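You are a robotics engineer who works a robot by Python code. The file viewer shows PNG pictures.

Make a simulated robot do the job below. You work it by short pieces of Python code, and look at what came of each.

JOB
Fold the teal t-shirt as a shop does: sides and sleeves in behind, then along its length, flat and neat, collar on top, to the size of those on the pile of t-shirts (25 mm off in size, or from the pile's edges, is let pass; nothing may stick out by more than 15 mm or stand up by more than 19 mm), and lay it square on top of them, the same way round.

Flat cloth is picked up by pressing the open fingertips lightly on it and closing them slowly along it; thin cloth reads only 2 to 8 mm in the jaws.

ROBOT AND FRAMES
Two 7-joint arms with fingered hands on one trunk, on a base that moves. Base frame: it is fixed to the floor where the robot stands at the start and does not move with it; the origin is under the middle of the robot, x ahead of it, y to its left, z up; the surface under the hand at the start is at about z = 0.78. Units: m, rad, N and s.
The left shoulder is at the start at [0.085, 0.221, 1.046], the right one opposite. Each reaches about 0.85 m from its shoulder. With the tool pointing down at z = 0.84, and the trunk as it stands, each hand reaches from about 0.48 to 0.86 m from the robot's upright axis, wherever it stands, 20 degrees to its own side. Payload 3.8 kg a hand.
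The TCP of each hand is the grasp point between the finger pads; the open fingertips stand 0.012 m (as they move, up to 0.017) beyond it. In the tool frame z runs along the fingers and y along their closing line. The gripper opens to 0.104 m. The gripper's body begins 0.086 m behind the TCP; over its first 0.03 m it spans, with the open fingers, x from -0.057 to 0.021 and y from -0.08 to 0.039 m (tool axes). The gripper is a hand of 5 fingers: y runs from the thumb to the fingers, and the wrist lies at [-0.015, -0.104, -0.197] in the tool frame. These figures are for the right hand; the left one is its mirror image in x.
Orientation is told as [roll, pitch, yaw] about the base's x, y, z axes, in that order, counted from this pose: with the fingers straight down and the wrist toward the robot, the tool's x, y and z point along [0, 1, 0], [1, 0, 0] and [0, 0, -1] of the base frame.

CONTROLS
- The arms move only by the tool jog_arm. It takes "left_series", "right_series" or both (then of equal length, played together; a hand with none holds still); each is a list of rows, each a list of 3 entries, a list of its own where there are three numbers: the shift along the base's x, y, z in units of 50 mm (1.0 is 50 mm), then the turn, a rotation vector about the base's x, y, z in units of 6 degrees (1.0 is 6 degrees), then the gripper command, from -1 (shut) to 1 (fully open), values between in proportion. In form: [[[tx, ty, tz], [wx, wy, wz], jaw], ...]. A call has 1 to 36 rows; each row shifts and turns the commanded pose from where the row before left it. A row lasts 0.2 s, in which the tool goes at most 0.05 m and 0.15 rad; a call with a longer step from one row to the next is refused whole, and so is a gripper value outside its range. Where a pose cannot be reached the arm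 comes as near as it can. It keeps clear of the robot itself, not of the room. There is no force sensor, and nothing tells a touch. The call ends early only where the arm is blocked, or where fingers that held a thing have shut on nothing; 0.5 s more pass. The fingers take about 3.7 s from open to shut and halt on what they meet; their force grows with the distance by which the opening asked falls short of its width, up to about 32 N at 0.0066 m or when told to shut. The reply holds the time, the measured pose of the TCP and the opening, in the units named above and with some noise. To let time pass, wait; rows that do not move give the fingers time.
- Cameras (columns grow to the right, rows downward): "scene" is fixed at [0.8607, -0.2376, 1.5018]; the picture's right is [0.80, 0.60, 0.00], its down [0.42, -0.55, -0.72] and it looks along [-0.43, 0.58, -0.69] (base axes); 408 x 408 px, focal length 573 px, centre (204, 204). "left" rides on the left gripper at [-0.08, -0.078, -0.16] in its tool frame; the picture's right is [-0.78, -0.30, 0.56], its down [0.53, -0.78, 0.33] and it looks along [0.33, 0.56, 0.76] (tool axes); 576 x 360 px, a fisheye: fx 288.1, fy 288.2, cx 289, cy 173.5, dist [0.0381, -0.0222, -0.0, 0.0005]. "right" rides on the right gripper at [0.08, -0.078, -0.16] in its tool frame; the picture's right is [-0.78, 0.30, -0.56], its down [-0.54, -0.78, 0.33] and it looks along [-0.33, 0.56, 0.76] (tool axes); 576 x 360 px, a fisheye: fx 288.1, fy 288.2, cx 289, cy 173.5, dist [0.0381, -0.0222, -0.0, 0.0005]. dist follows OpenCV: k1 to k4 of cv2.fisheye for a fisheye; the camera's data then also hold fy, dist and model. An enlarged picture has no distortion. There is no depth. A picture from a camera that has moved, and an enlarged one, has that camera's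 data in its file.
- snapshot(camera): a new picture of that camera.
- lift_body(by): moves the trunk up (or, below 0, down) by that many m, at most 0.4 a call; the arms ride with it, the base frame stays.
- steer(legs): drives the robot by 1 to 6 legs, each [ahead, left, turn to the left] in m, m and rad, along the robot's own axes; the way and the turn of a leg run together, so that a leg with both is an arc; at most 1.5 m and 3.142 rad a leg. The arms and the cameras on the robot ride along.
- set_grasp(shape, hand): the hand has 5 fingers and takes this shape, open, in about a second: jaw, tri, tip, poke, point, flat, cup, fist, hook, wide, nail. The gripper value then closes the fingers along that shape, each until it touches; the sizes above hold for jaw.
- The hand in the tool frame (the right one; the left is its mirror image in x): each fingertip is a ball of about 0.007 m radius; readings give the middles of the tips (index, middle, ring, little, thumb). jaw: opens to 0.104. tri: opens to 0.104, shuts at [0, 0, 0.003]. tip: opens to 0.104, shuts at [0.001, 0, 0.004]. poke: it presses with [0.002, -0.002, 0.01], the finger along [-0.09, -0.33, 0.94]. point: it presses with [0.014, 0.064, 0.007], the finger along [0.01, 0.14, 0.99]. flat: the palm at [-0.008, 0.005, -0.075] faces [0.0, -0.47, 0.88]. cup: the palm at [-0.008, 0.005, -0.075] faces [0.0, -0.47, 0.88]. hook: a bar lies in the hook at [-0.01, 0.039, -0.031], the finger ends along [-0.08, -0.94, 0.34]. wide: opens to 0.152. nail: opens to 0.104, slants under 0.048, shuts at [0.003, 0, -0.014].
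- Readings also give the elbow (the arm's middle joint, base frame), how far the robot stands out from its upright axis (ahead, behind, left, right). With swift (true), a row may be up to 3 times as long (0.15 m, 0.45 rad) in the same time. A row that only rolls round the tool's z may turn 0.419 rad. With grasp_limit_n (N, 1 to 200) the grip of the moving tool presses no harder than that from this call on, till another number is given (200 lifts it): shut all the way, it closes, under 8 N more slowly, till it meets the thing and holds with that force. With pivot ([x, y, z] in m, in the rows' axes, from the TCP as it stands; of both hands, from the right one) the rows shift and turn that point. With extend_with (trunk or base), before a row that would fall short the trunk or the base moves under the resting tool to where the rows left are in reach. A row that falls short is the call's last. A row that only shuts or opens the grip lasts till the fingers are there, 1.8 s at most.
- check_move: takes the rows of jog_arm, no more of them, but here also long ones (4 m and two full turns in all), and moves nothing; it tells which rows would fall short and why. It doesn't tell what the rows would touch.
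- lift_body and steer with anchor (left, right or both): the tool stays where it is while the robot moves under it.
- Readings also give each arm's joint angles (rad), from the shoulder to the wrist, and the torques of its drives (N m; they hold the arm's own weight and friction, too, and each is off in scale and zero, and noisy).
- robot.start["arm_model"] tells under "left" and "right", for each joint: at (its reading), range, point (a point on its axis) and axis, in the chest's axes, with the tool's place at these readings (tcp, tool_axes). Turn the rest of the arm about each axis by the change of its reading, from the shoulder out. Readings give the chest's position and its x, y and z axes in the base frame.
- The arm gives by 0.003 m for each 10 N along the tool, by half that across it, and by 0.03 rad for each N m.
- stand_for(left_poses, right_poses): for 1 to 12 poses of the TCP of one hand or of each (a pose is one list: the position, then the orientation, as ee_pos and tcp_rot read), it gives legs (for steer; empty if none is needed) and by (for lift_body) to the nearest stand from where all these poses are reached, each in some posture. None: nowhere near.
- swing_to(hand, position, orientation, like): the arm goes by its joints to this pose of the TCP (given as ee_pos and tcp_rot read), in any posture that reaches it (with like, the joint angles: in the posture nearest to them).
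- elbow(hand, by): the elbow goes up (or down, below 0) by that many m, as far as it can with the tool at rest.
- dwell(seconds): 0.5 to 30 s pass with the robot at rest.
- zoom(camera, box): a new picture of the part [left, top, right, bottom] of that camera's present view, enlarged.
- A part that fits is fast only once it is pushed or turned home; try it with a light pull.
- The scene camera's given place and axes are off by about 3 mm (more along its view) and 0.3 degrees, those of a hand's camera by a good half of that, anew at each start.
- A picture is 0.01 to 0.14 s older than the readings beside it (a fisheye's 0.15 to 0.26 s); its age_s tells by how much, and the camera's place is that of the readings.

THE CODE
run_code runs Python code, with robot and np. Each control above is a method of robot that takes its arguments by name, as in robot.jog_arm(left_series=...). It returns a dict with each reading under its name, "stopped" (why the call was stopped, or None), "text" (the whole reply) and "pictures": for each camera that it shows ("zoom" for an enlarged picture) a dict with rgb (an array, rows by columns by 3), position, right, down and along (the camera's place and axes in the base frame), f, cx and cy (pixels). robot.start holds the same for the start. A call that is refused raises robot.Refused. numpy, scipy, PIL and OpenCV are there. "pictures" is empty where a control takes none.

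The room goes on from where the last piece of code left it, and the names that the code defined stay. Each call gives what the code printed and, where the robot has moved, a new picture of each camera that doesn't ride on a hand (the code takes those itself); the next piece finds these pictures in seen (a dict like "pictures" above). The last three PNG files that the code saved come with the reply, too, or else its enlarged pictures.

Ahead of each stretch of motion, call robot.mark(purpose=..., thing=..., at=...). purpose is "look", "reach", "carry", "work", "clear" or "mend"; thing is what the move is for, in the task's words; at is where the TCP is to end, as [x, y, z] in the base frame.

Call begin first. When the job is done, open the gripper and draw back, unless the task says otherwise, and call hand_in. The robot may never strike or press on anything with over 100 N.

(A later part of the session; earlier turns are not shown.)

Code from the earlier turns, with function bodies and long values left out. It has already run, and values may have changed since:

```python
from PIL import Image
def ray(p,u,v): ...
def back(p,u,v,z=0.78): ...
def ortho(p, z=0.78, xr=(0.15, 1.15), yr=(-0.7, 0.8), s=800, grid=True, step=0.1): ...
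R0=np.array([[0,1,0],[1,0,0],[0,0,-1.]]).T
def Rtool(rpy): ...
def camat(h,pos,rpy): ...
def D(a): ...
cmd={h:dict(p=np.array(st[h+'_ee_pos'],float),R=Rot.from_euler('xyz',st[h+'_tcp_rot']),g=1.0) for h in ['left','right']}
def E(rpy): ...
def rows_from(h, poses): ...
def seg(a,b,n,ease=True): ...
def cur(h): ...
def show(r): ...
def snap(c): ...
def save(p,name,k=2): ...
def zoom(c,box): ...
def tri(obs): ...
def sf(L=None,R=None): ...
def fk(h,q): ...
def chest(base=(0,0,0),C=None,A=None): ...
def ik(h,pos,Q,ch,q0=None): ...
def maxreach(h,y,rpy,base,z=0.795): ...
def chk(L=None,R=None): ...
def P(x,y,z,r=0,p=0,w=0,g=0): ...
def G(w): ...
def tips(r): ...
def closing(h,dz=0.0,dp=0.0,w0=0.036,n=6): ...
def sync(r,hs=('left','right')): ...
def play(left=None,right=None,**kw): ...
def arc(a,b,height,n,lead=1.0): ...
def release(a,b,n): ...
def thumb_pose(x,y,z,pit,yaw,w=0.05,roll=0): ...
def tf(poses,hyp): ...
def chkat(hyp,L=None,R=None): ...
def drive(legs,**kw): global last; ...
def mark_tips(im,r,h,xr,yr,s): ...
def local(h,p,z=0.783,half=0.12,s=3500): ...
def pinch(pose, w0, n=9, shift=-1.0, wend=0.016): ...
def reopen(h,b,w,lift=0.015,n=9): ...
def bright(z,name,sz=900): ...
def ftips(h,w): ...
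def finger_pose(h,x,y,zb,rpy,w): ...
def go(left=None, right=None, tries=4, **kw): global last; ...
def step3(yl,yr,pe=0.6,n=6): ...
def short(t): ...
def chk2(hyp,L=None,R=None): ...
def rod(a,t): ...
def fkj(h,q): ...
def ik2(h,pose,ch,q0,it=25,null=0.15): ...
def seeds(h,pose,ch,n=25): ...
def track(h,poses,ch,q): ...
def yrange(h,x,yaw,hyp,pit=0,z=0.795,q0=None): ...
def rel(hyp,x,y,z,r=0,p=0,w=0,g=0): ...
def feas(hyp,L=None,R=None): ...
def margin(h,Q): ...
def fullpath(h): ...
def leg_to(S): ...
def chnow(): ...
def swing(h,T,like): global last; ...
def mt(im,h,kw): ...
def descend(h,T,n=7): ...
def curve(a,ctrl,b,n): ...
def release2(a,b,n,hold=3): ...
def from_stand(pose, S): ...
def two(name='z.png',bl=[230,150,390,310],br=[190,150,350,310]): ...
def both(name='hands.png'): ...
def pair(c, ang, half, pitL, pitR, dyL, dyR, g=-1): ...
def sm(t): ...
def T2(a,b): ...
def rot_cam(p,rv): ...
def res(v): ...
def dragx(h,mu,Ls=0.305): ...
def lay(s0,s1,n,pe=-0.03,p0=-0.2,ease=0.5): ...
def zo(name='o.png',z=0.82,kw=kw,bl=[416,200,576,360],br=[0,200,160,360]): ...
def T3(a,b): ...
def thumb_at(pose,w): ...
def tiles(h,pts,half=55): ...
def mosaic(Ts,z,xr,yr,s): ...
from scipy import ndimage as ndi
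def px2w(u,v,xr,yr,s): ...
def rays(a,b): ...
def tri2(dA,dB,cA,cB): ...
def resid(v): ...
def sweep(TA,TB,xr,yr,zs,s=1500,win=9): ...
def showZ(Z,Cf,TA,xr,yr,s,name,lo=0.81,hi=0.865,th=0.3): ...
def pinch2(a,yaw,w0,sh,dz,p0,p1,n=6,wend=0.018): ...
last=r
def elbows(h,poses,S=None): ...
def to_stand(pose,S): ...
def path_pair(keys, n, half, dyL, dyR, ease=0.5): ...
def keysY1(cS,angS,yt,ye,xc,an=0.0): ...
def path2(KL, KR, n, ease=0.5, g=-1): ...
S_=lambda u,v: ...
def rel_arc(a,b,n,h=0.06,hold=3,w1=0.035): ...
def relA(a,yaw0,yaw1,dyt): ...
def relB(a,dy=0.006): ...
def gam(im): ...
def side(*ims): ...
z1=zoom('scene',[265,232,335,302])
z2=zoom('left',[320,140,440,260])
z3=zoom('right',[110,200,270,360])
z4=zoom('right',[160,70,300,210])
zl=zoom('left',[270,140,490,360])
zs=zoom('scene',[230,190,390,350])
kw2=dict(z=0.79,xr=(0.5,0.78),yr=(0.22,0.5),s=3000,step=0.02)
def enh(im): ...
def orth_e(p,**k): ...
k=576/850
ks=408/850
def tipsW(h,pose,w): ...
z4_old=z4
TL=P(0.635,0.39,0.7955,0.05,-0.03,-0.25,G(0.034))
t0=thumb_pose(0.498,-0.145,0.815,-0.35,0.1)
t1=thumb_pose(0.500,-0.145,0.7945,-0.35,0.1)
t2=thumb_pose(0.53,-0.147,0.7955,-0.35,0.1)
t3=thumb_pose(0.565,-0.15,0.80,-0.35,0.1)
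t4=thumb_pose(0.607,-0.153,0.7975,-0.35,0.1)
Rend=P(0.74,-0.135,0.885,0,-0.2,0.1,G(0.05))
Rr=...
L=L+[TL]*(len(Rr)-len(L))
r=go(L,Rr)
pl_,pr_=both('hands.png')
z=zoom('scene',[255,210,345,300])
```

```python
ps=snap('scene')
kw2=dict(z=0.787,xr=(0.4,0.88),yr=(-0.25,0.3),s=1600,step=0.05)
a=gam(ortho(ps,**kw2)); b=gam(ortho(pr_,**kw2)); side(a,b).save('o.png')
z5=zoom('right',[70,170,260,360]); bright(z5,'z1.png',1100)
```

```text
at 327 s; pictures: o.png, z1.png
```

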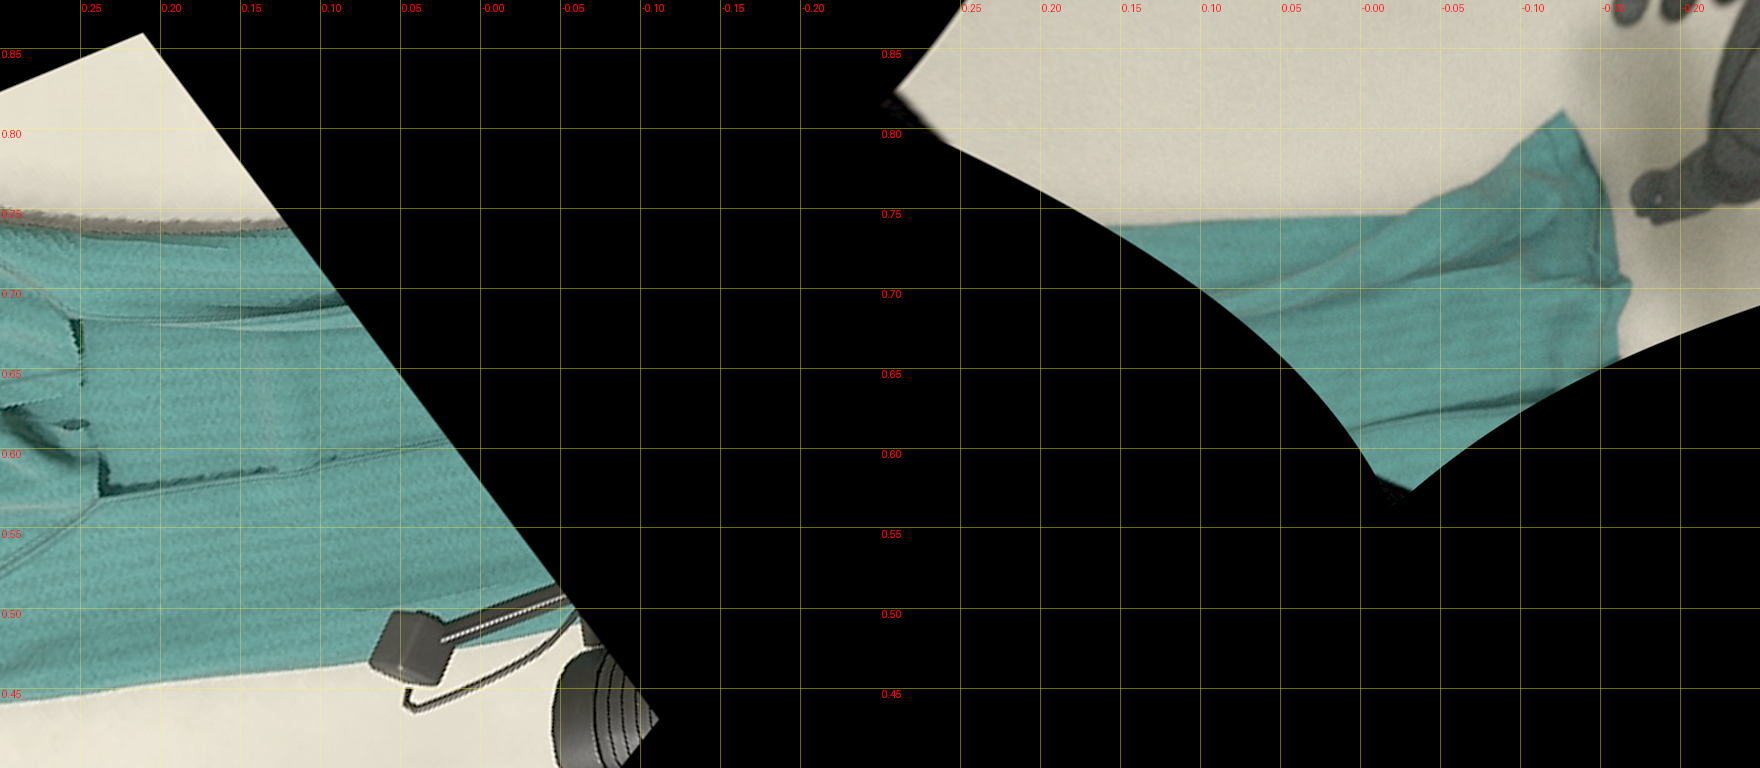

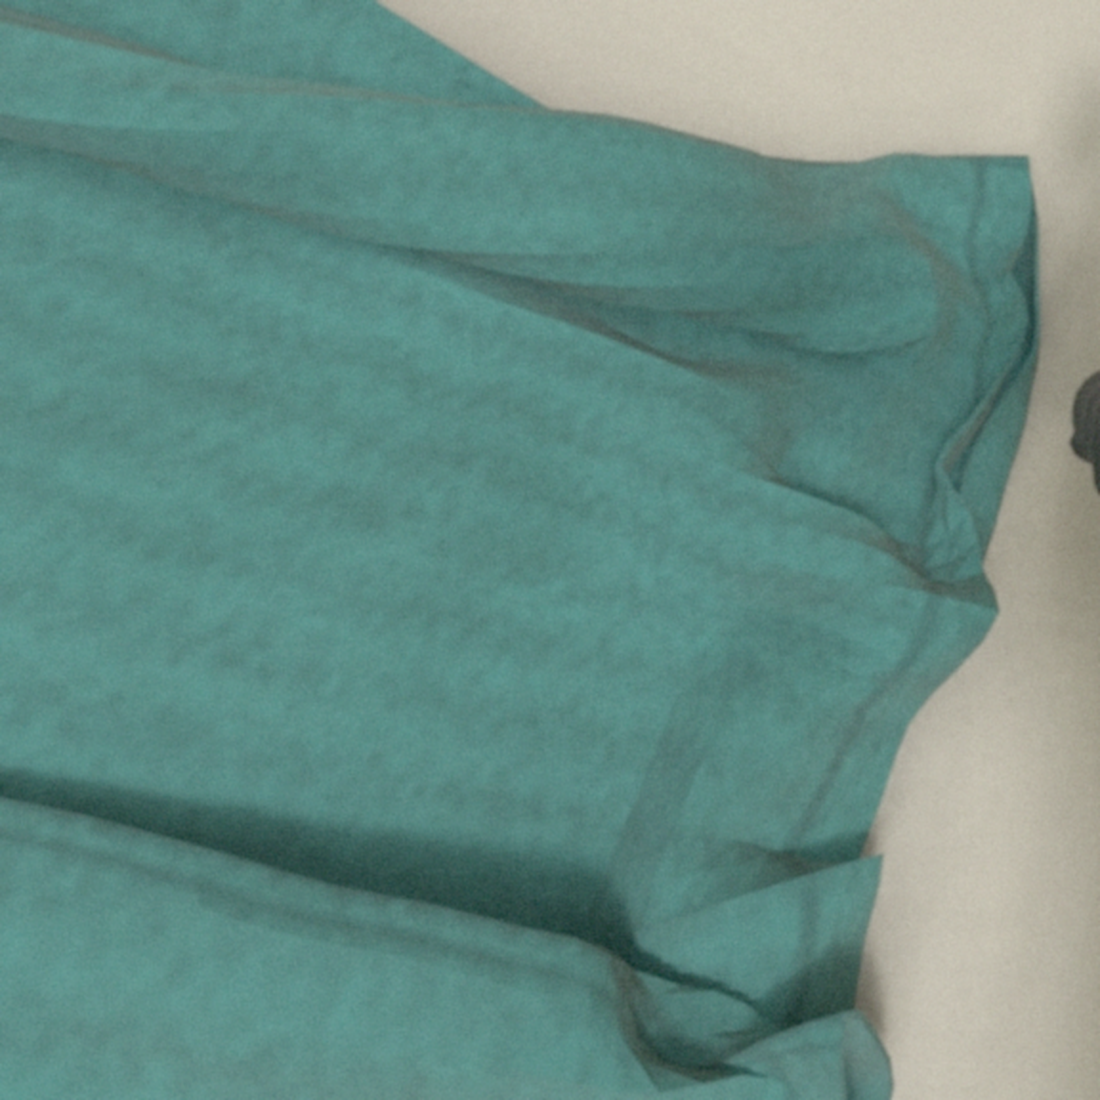

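```python
print('far hem corner',tri([(z4_old,727*576/850,320*576/850),(z5,1028*576/1100,157*576/1100)]))
a=P(0.6345,0.385,0.7948,0.05,-0.03,-0.25,G(0.034))
L=[P(0.635,0.388,0.798,0.05,-0.03,-0.25,G(0.034)),a,a]
for w,dz in [(0.030,0),(0.026,0),(0.022,0),(0.018,0.0)]:
    L.append((a[0]+[0,0,dz],a[1],G(w)))
L.append((a[0],a[1],-1)); L.append((a[0],a[1],-1))
r=go(L,None); tips(r)
b=(a[0]+[0.008,0.003,0.02],a[1],-1)
r=go(seg(cur('left'),b,3),None)
zl=zoom('left',[230,130,410,310]); z=zoom('scene',[255,200,355,300])
side(gam(Image.fromarray(zl['rgb']).resize((850,850),Image.LANCZOS)),gam(Image.fromarray(z['rgb']).resize((850,850),Image.LANCZOS))).save('z.png')
```

```text
far hem corner (array([ 0.8057, -0.1272,  0.7956]), [0.002, 0.002])
t 329.9 stopped None
left [0.634, 0.3854, 0.7948] [0.044, -0.033, -0.246] w 0.0124 elb [0.2429, 0.5529, 1.0849] cmd [0.6345 0.385  0.7948]
right [0.7397, -0.135, 0.8852] [0.002, -0.201, 0.103] w 0.0488 elb [0.2971, -0.2511, 0.964] cmd [ 0.74  -0.135  0.885]
base [-0.0298, 0.1125, 0.008] chest [0.0149, 0.112, 1.0576] [-0.137, 0.319]
left tips [[-0.0058, 0.0112, 0.0034], [0.011, 0.01, 0.0015], [0.0278, 0.0083, 0.0008], [0.0432, 0.0114, -0.0117], [-0.0007, -0.0027, -0.0013]] tq [13.4, -1.92, 7.14, -0.86, -0.23, 0.68, -0.02]
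right tips [[0.006, 0.0327, 0.0033], [-0.0115, 0.0326, 0.0035], [-0.0276, 0.0317, 0.0004], [-0.0427, 0.0334, -0.0121], [0.0001, -0.0326, 0.003]] tq [18.86, 1.06, 6.88, 4.74, -0.22, 0.76, 0.01]
t 331.0 stopped None
left [0.6417, 0.3885, 0.8148] [0.044, -0.033, -0.248] w 0.009 elb [0.2431, 0.552, 1.0891] cmd [0.6425 0.388  0.8148]
right [0.7397, -0.135, 0.8852] [0.002, -0.201, 0.103] w 0.0488 elb [0.2971, -0.2511, 0.964] cmd [ 0.74  -0.135  0.885]
base [-0.0298, 0.1125, 0.008] chest [0.0149, 0.112, 1.0576] [-0.137, 0.319]
at 331 s; pictures: scene, z.png
```

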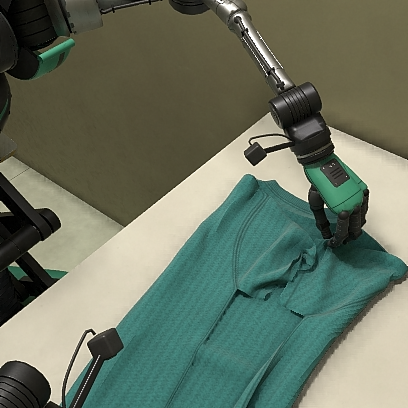

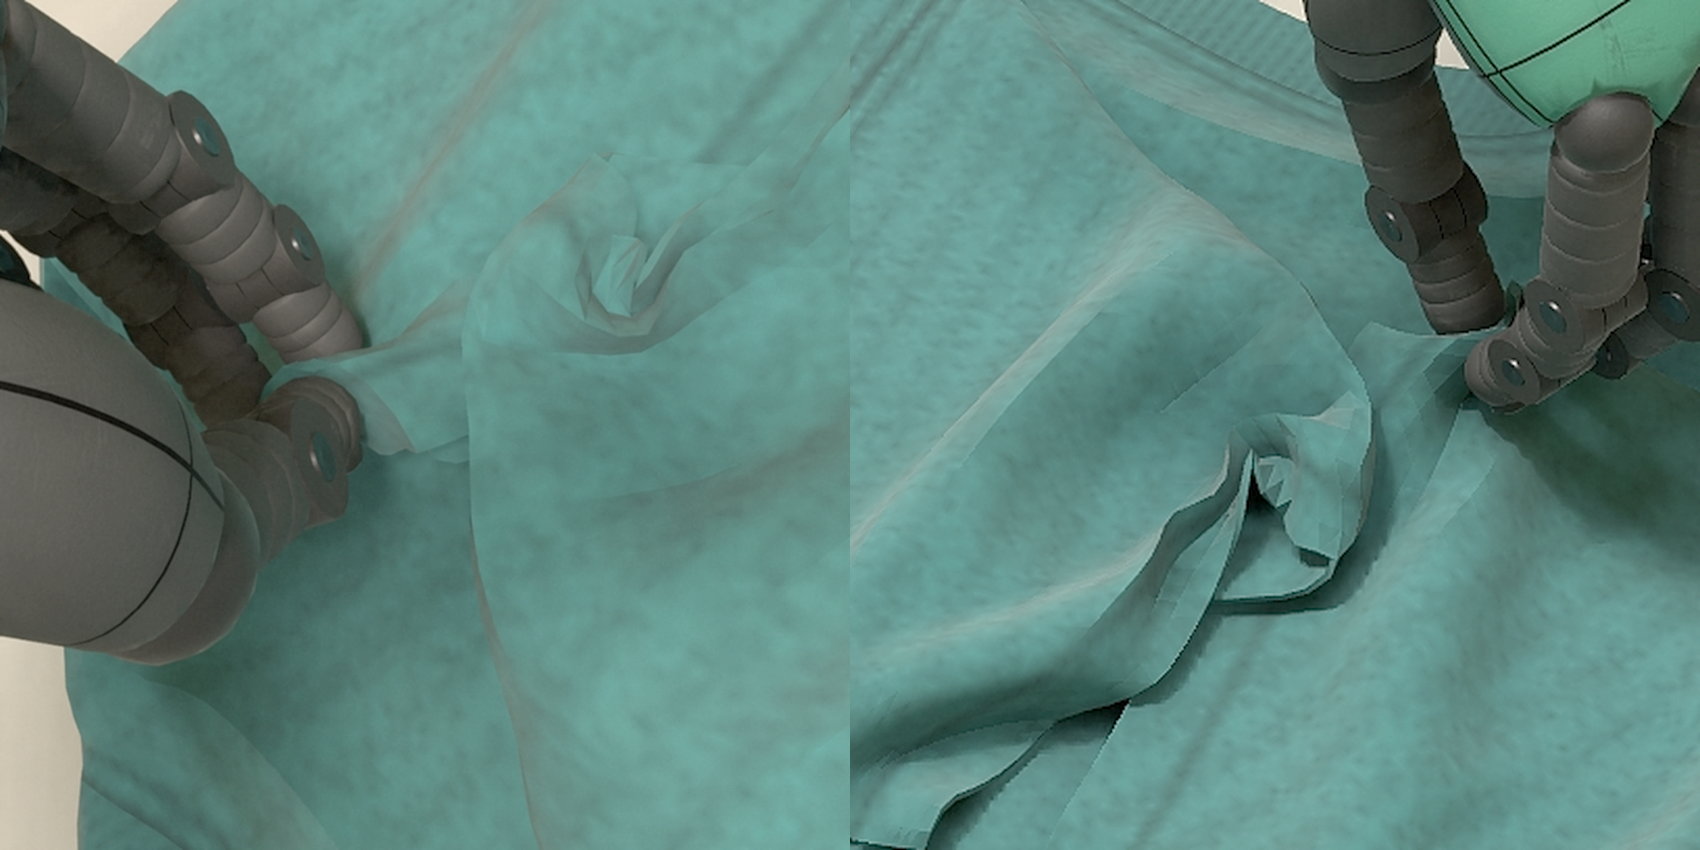

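```python
b=P(0.675,0.392,0.812,0.05,-0.03,-0.25,-1)
r=go(seg(cur('left'),b,4),None)
zl=zoom('left',[230,110,470,350]); z=zoom('scene',[250,190,380,320])
side(gam(Image.fromarray(zl['rgb']).resize((850,850),Image.LANCZOS)),gam(Image.fromarray(z['rgb']).resize((850,850),Image.LANCZOS))).save('z.png')
```

```text
t 332.4 stopped None
left [0.674, 0.3924, 0.8116] [0.049, -0.037, -0.25] w 0.009 elb [0.2652, 0.5321, 1.081] cmd [0.675 0.392 0.812]
right [0.7397, -0.135, 0.8852] [0.002, -0.201, 0.103] w 0.0488 elb [0.2971, -0.2511, 0.964] cmd [ 0.74  -0.135  0.885]
base [-0.0298, 0.1125, 0.008] chest [0.015, 0.112, 1.0576] [-0.137, 0.319]
at 332 s; pictures: scene, z.png
```

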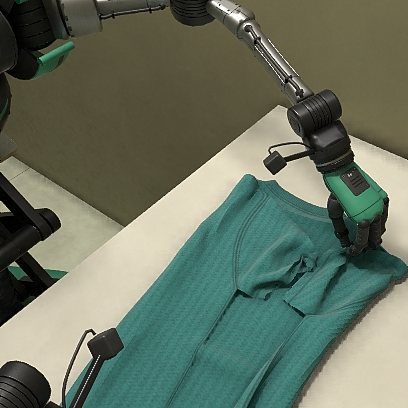

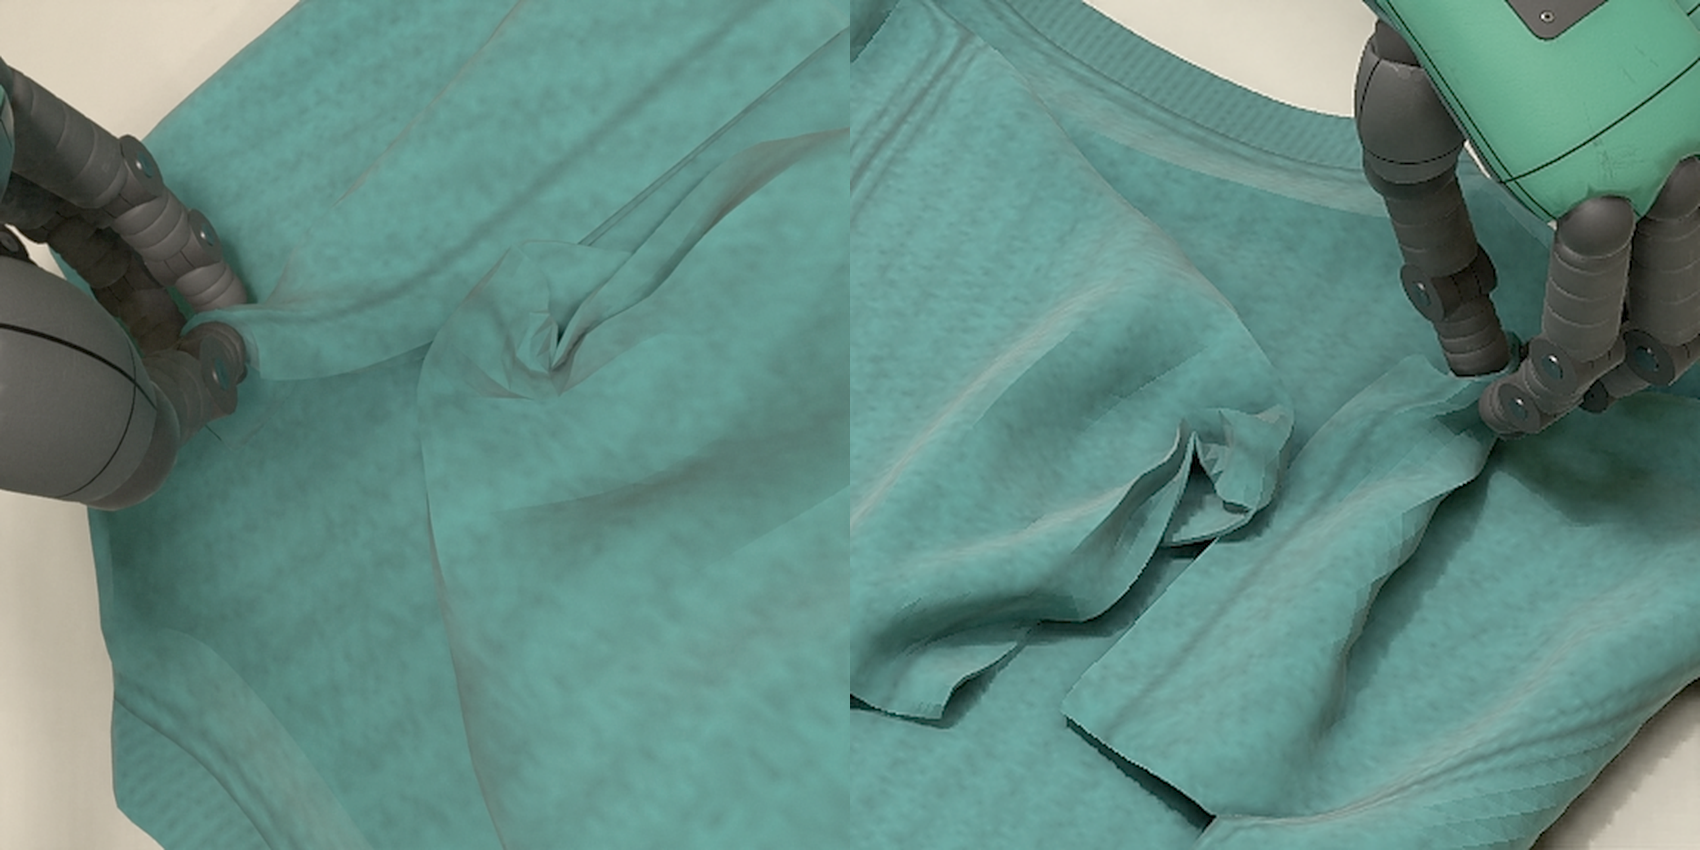

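```python
Lb=P(0.785,0.40,0.925,0.0,-0.25,-0.3,-1)
Rb=P(0.635,0.325,0.865,0,-0.1,0.6,G(0.03))
L=curve(cur('left'),[0.73,0.395,0.86],Lb,9); L=L+[Lb]*7
Rr=arc(cur('right'),Rb,0.03,16,lead=0.5)
print(chk(L,Rr))
print(elbows('right',[Rb]),elbows('left',[Lb]))
```

```text
every row is in reach
[([0.32, 0.0, 1.0], np.float64(0.0))] [([0.32, 0.46, 1.08], np.float64(0.0))]
at 332 s; pictures: scene
```

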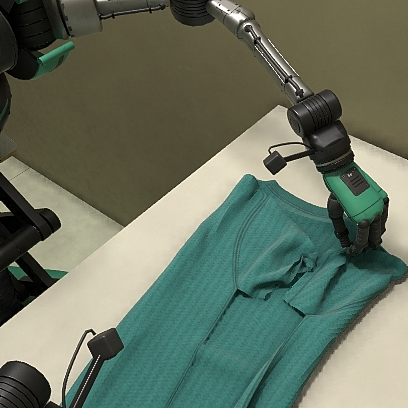

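```python
robot.mark(purpose='mend',thing='near sleeve cuff of the teal t-shirt',at=[0.635,0.325,0.865])
r=go(L,Rr)
pl_,pr_=both('hands.png')
zr=zoom('right',[190,170,350,330]); zl=zoom('left',[330,200,490,360])
side(gam(Image.fromarray(zl['rgb']).resize((850,850),Image.LANCZOS)),gam(Image.fromarray(zr['rgb']).resize((850,850),Image.LANCZOS))).save('z.png')
```

```text
t 336.8 stopped None
left [0.7843, 0.4005, 0.925] [-0.004, -0.253, -0.295] w 0.009 elb [0.3149, 0.46, 1.0749] cmd [0.785 0.4   0.925]
right [0.6344, 0.3251, 0.8652] [-0.002, -0.101, 0.602] w 0.032 elb [0.329, -0.009, 1.027] cmd [0.635 0.325 0.865]
base [-0.0298, 0.1125, 0.008] chest [0.0151, 0.1121, 1.0574] [-0.137, 0.319]
at 337 s; pictures: scene, hands.png, z.png
```

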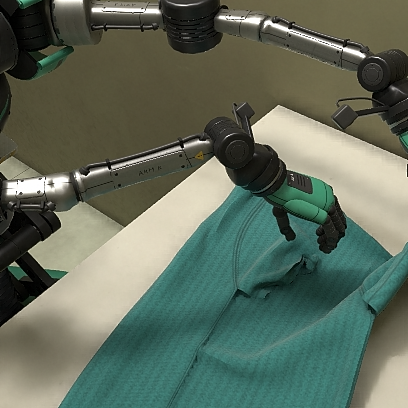

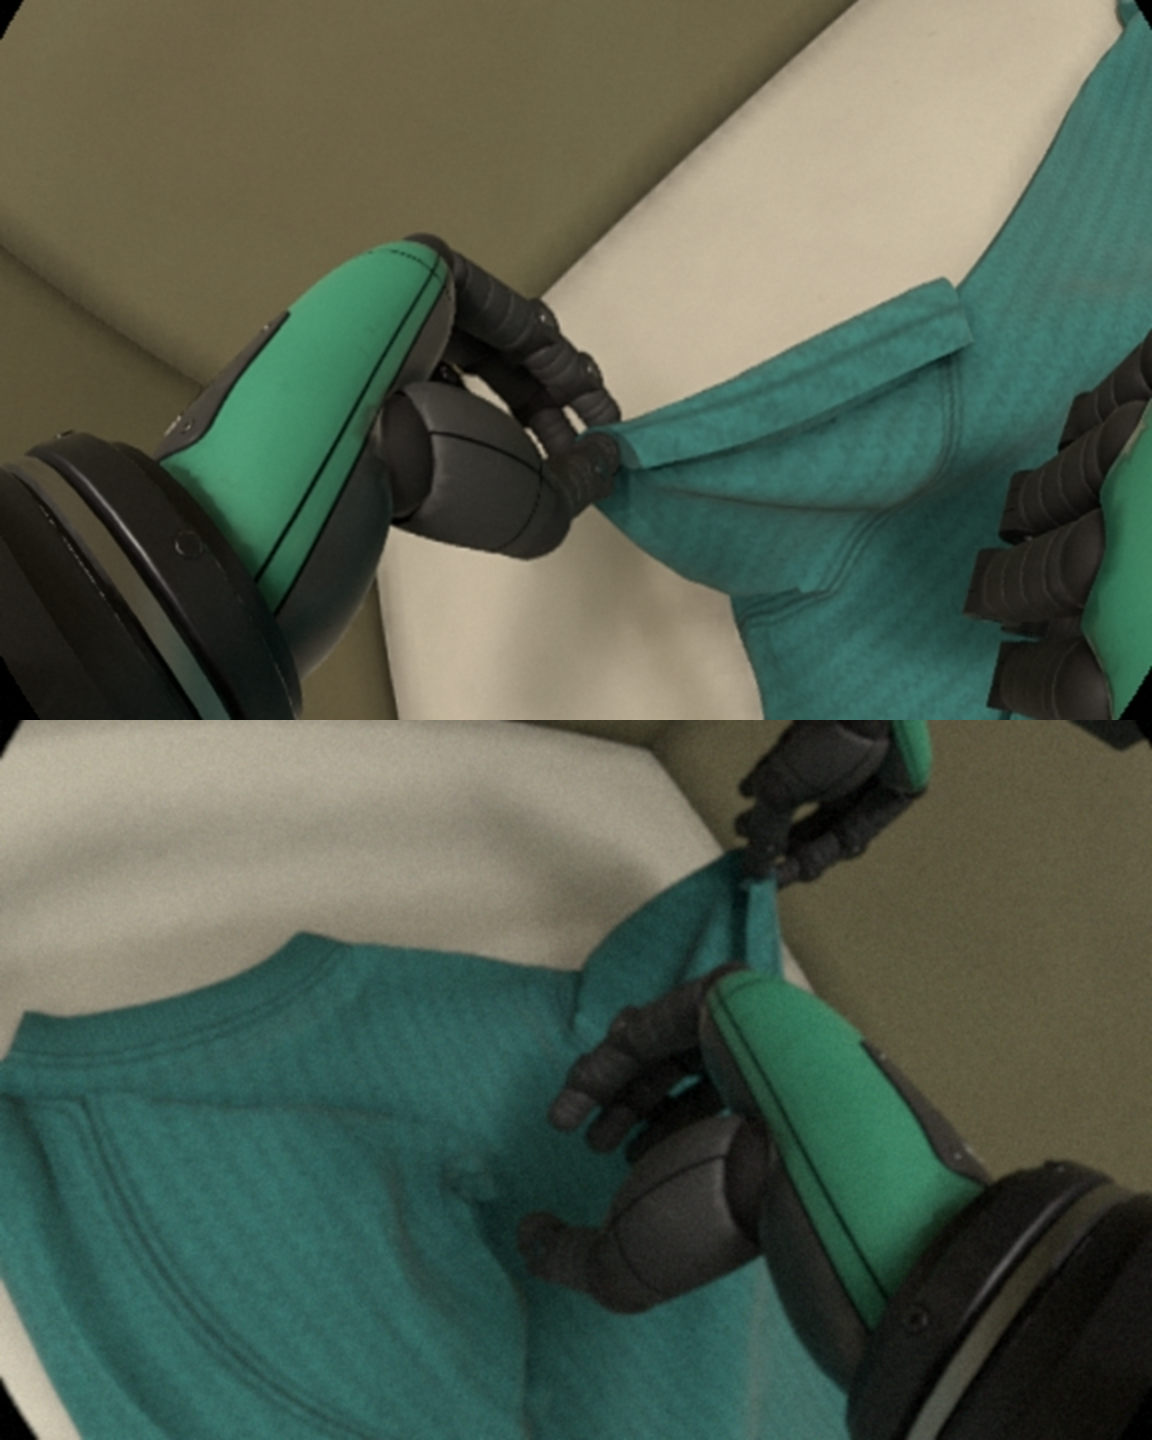

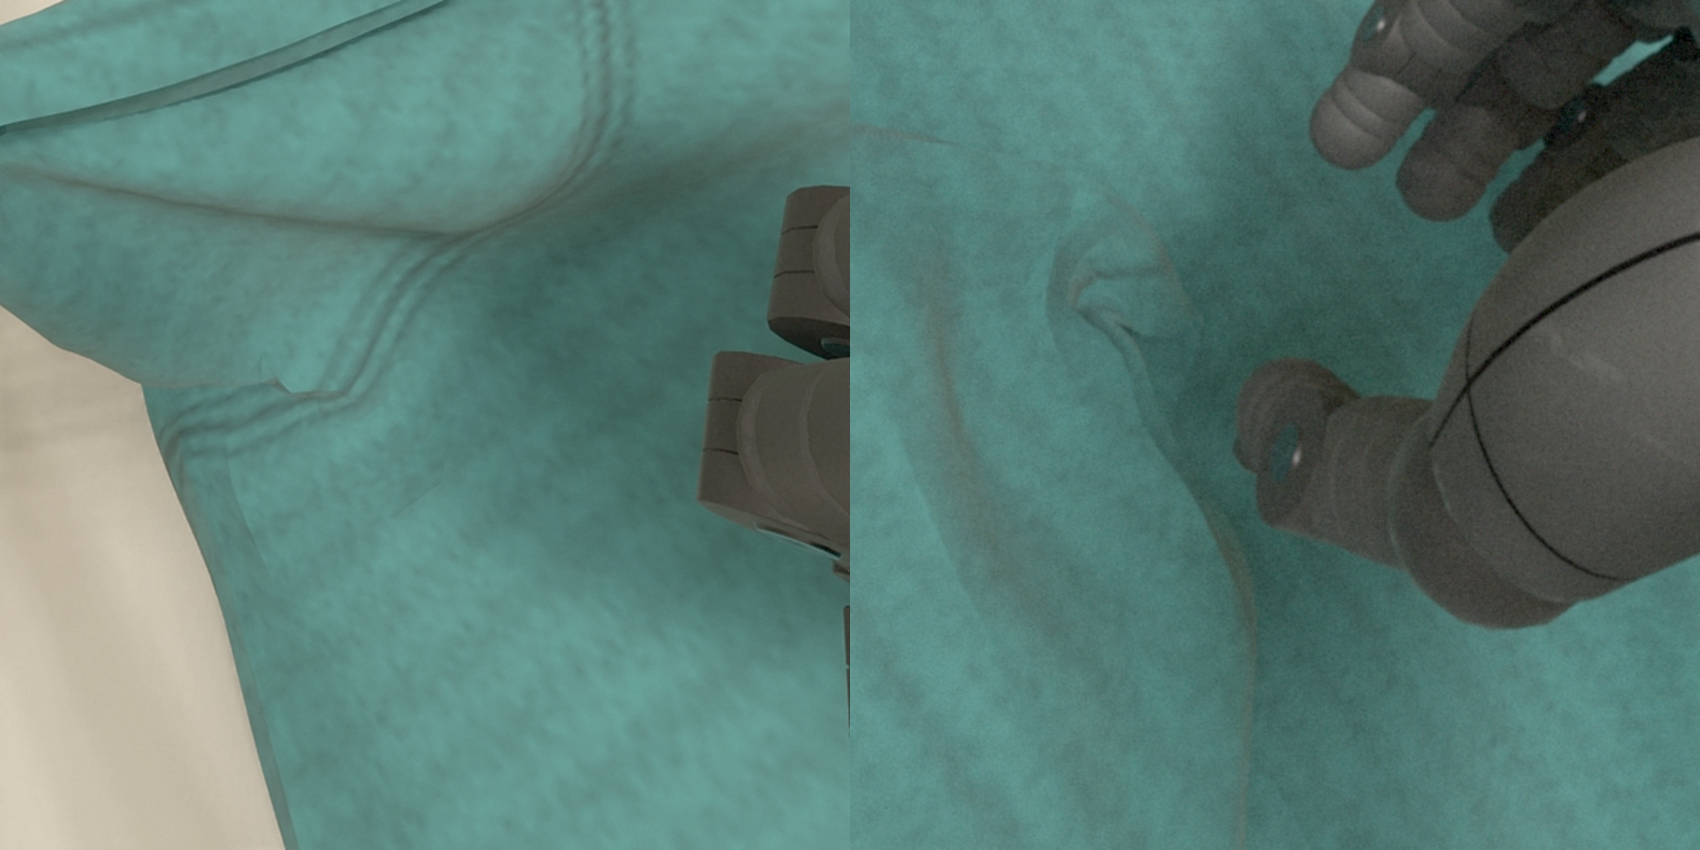

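```python
zs=zoom('scene',[275,230,345,300]); zr2=zoom('right',[200,195,280,275])
side(gam(Image.fromarray(zs['rgb']).resize((850,850),Image.LANCZOS)),Image.fromarray(np.clip((zr2['rgb'].astype(float)-20)*2.6,0,255).astype(np.uint8)).resize((850,850),Image.LANCZOS)).save('z.png')
ps=snap('scene'); save(ps,'s.png',3)
```

```text
at 337 s; pictures: z.png, s.png
```

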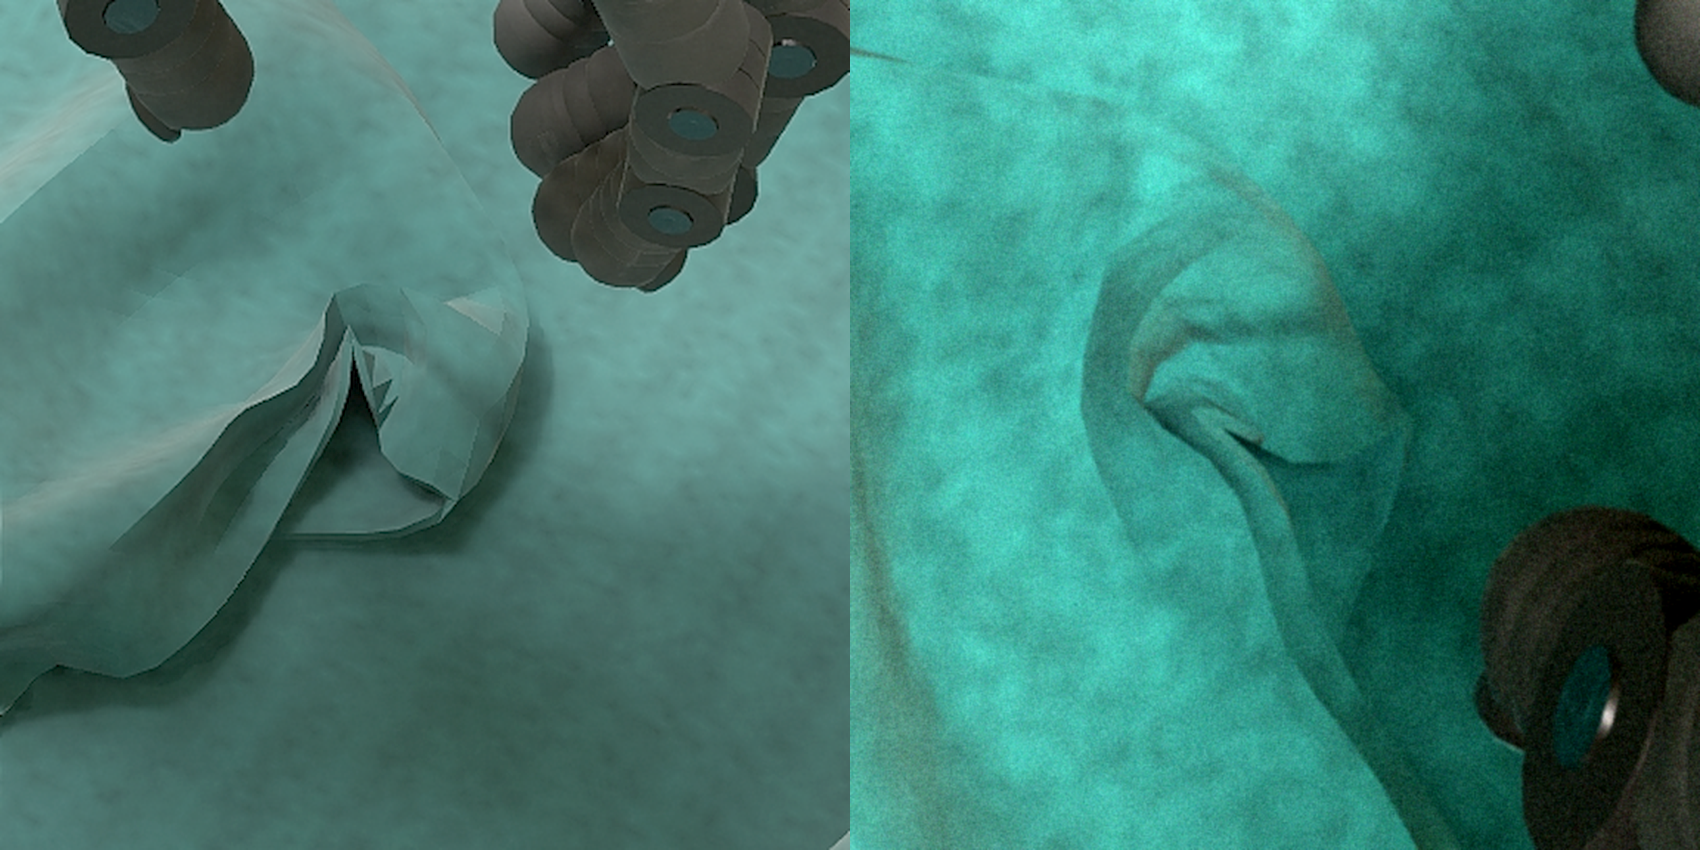

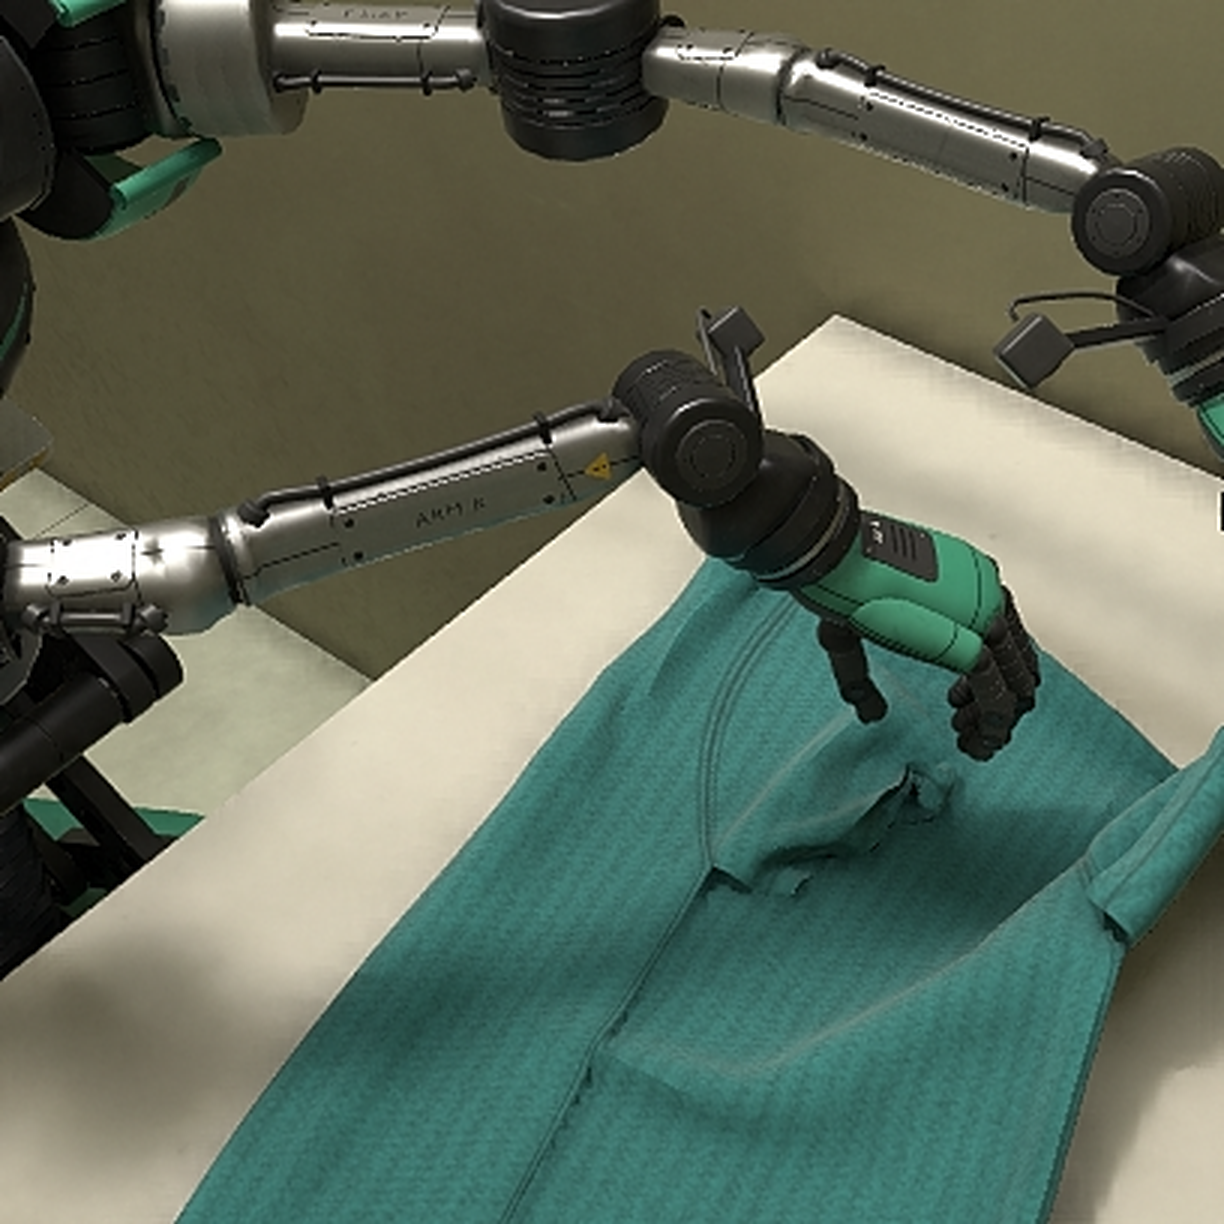

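```python
k=576/850; ks=408/850
print('tip',tri([(zs,455*ks,500*ks),(zr2,558*k,420*k)]))
print('apex',tri([(zs,350*ks,330*ks),(zr2,295*k,400*k)]))
print('stitch at top edge',tri([(zs,505*ks,400*ks),(zr2,490*k,325*k)]))
for z in [0.79,0.80]:
    print(z,[np.round(back(zr2,u*k,v*k,z),3)[:2].tolist() for u,v in [(558,420),(490,325),(400,190),(250,100),(295,400),(510,700)]])
T=P(0.643,0.338,0.797,0,-0.05,0.35,G(0.026))
print(chk(None,descend('right',T,7)))
print(np.round(tipsW('right',T,0.026),3))
```

```text
tip (array([0.6493, 0.3268, 0.8024]), [0.0005, 0.0005])
apex (array([0.6255, 0.3399, 0.8073]), [0.0006, 0.0006])
stitch at top edge (array([0.6466, 0.3388, 0.8078]), [0.003, 0.003])
0.79 [[0.657, 0.326], [0.655, 0.337], [0.654, 0.352], [0.645, 0.365], [0.634, 0.34], [0.638, 0.307]]
0.8 [[0.65, 0.326], [0.649, 0.337], [0.648, 0.351], [0.639, 0.364], [0.629, 0.34], [0.633, 0.309]]
right hand would fall short: row 3, 4 (row 3: joint 2 at its end (1 is at the shoulder); short by 0.005 m and 0.017 rad; the last pose is in reach with the trunk moved by -0.05 m; with extend_with the robot looks for a place from which the rows are in reach)
[[0.66  0.351 0.794]
 [0.666 0.335 0.794]
 [0.671 0.319 0.798]
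 [0.679 0.305 0.81 ]
 [0.624 0.331 0.793]]
at 337 s; pictures: scene
```

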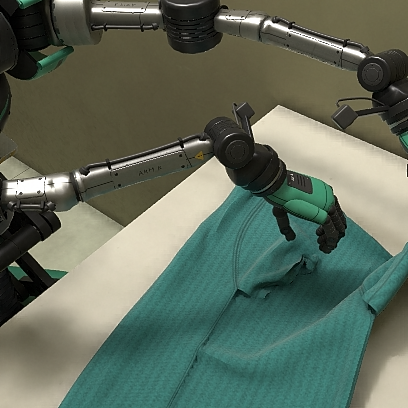

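```python
T=P(0.647,0.336,0.7975,0,-0.05,0.58,G(0.026))
S=descend('right',T,6)
S+=pinch2(T,0.58,0.026,0.003,0.0,-0.05,-0.05,n=2,wend=0.018)
S+=[(S[-1][0],S[-1][1],-1)]*2
b=P(0.668,0.348,0.810,0,-0.1,0.58,-1)
S2=seg(S[-1],b,3)
print(chk(None,S+S2))
r=go(None,S+S2)
zs=zoom('scene',[245,215,365,335]); zr2=zoom('right',[190,150,370,330])
side(gam(Image.fromarray(zs['rgb']).resize((850,850),Image.LANCZOS)),gam(Image.fromarray(zr2['rgb']).resize((850,850),Image.LANCZOS))).save('z.png')
```

```text
right hand would fall short: row 3, 8, 12 (row 3: joint 2 at its end (1 is at the shoulder); short by 0.012 m and 0.017 rad; the last pose is in reach with the trunk moved by -0.1 m; with extend_with the robot looks for a place from which the rows are in reach)
t 337.9 stopped None
left [0.7843, 0.4, 0.9251] [-0.004, -0.253, -0.295] w 0.009 elb [0.3149, 0.46, 1.0749] cmd [0.785 0.4   0.925]
right [0.6432, 0.3325, 0.8297] [0.0, -0.061, 0.586] w 0.0268 elb [0.3089, 0.0361, 1.0332] cmd [0.668 0.348 0.81 ]
base [-0.0299, 0.1124, 0.008] chest [0.0154, 0.1116, 1.0566] [-0.137, 0.319]
at 338 s; pictures: scene, z.png
```

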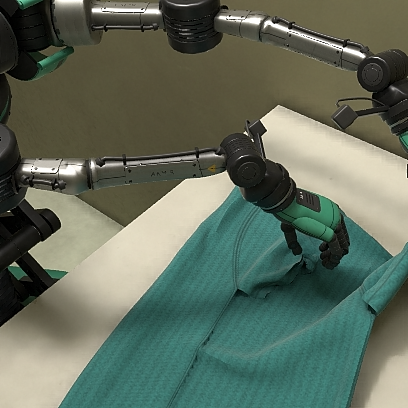

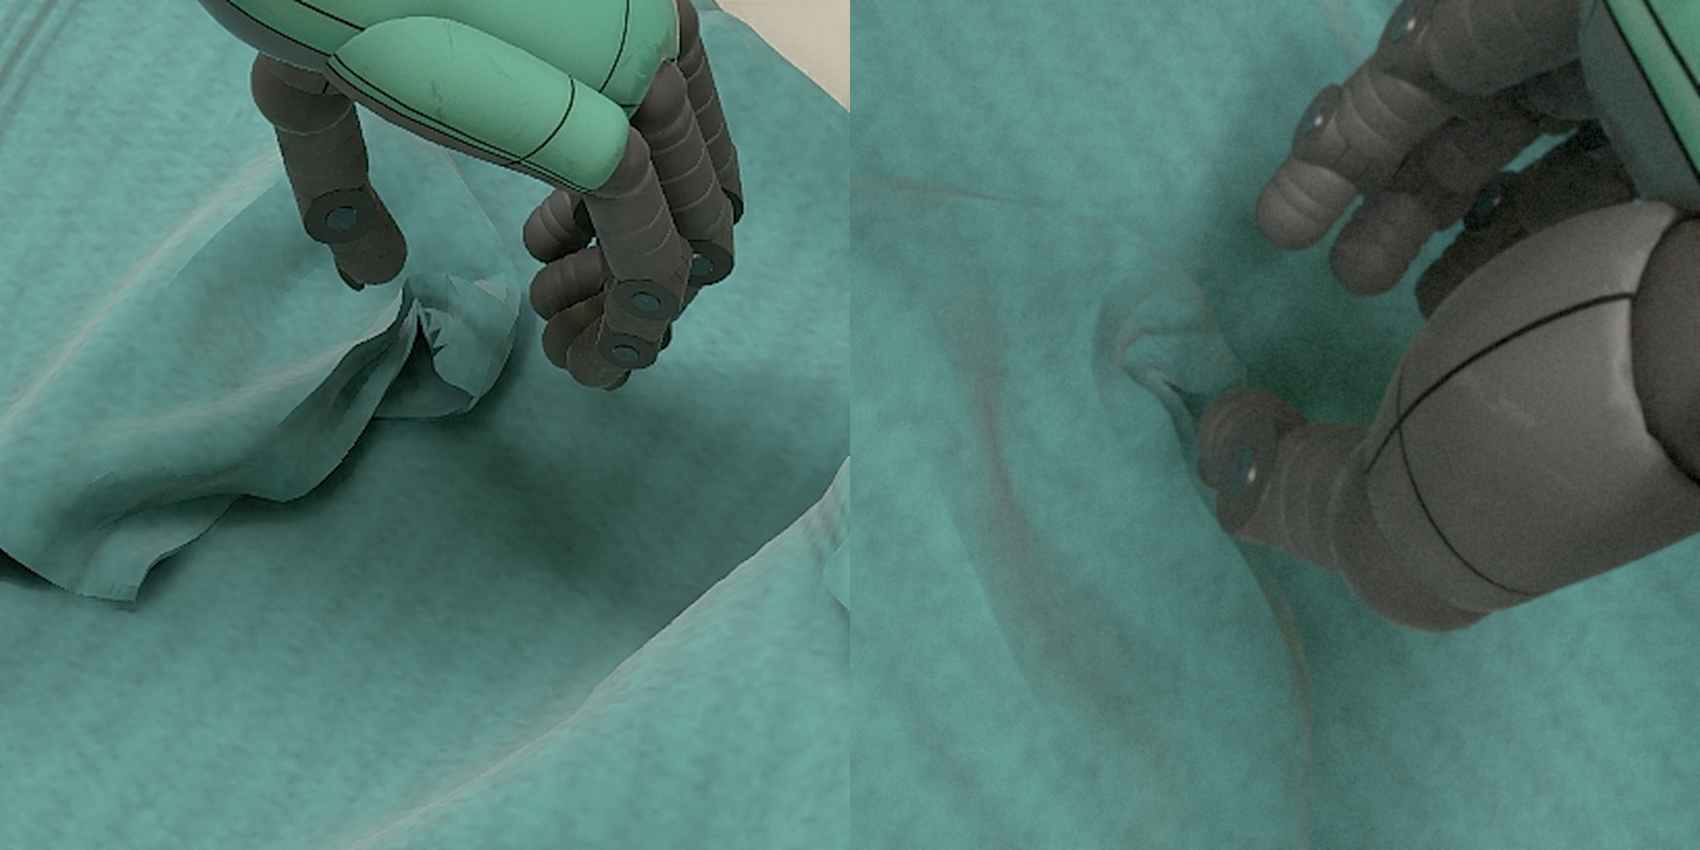

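```python
print(r['text'][:600])
sync(r,('right',)); cmd['right']['g']=G(0.026)
for yaw,pit,roll in [(0.58,-0.25,0),(0.8,-0.1,0),(0.8,-0.25,0),(1.0,-0.1,0),(1.0,-0.25,0),(0.7,-0.15,0.15),(0.7,-0.15,-0.15)]:
    T=P(0.647,0.336,0.7975,roll,pit,yaw,G(0.026)); b=P(0.677,0.353,0.80,roll,pit,yaw,G(0.026))
    print(yaw,pit,roll,chk(None,seg(cur('right'),T,5)+seg(T,b,3))[:150])
```

```text
time_s: 337.9
left_ee_pos: [0.7843, 0.4, 0.9251]
left_tcp_rot: [-0.004, -0.253, -0.295]
left_grip_width: 0.009
left_shape: jaw
left_fingertips: [[-0.0061, 0.0111, 0.0039], [0.0104, 0.0092, 0.0018], [0.0281, 0.0064, 0.0013], [0.0431, 0.0084, -0.0116], [-0.0005, -0.0028, -0.0001]]
left_joint angles: [1.962, 0.545, -1.714, 0.649, 1.936, -0.731, -0.302]
left_joint torques: [17.79, 0.01, 4.61, -0.59, 0.13, 1.06, -0.03]
left_elbow: [0.3149, 0.46, 1.0749]
right_ee_pos: [0.6432, 0.3325, 0.8297]
right_tcp_rot: [0.0, -0.061, 0.586]
right_grip_width: 0.0268
right_shape: jaw
right_fingertips: [[0.0057, 0.
0.58 -0.25 0 right hand would fall short: row 8 (row 8: joint 2 at its end (1 is at the shoulder); short by 0.01 m and 0.0 rad; the last pose is in reach with the 
0.8 -0.1 0 right hand would fall short: row 5, 6, 7, 8 (row 5: joint 2 at its end (1 is at the shoulder); short by 0.006 m and 0.035 rad; the last pose is in rea
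0.8 -0.25 0 right hand would fall short: row 7, 8 (row 7: joint 2 at its end (1 is at the shoulder); short by 0.004 m and 0.0 rad; the last pose is in reach with 
1.0 -0.1 0 right hand would fall short: row 3, 4, 6, 7, 8 (row 3: joint 2 at its end (1 is at the shoulder); short by 0.005 m and 0.052 rad; no clear posture rea
1.0 -0.25 0 right hand would fall short: row 7, 8 (row 7: joint 2 at its end (1 is at the shoulder); short by 0.014 m and 0.0 rad; the last pose is in reach with 
0.7 -0.15 0.15 right hand would fall short: row 6, 7, 8 (row 6: joint 2 at its end (1 is at the shoulder); short by 0.006 m and 0.0 rad; the last pose is in reach wi
0.7 -0.15 -0.15 right hand would fall short: row 6, 7, 8 (row 6: joint 2 at its end (1 is at the shoulder); short by 0.003 m and 0.0 rad; the last pose is in reach wi
at 339 s; pictures: scene
```

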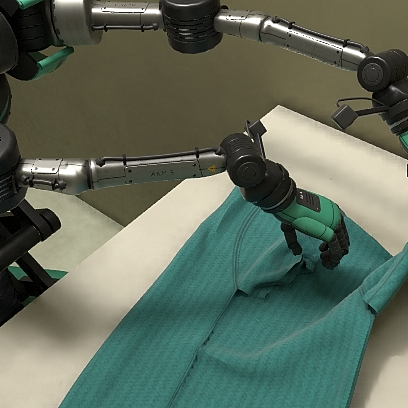

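```python
r=drive([[0.06,0,0]],anchor='both'); cmd['left']['g']=-1; cmd['right']['g']=G(0.026)
T=P(0.647,0.336,0.7975,0,-0.05,0.58,G(0.026))
S=seg(cur('right'),T,4)
S+=pinch2(T,0.58,0.026,0.003,0.0,-0.05,-0.05,n=2,wend=0.018)
S+=[(S[-1][0],S[-1][1],-1)]*2
b=P(0.668,0.348,0.810,0,-0.1,0.58,-1)
S2=seg(S[-1],b,3)
c=chk(None,S+S2); print(c)
zr2=zoom('right',[190,150,370,330]); 
print(np.round(back(zr2,400*576/850,370*576/850,0.802),3))
bright(zr2,'z.png',850)
```

```text
t 341.1 stopped None
left [0.7829, 0.3998, 0.9257] [-0.004, -0.253, -0.295] w 0.009 elb [0.3229, 0.5311, 1.094] cmd [0.7829 0.3998 0.9257]
right [0.6415, 0.3322, 0.8304] [0.0, -0.067, 0.585] w 0.0268 elb [0.3961, -0.0341, 1.0441] cmd [0.6415 0.3322 0.8304]
base [0.0259, 0.1109, 0.001] chest [0.0727, 0.112, 1.0581] [-0.138, 0.319]
every row is in reach
[0.649 0.326 0.802]
at 341 s; pictures: scene, z.png
```

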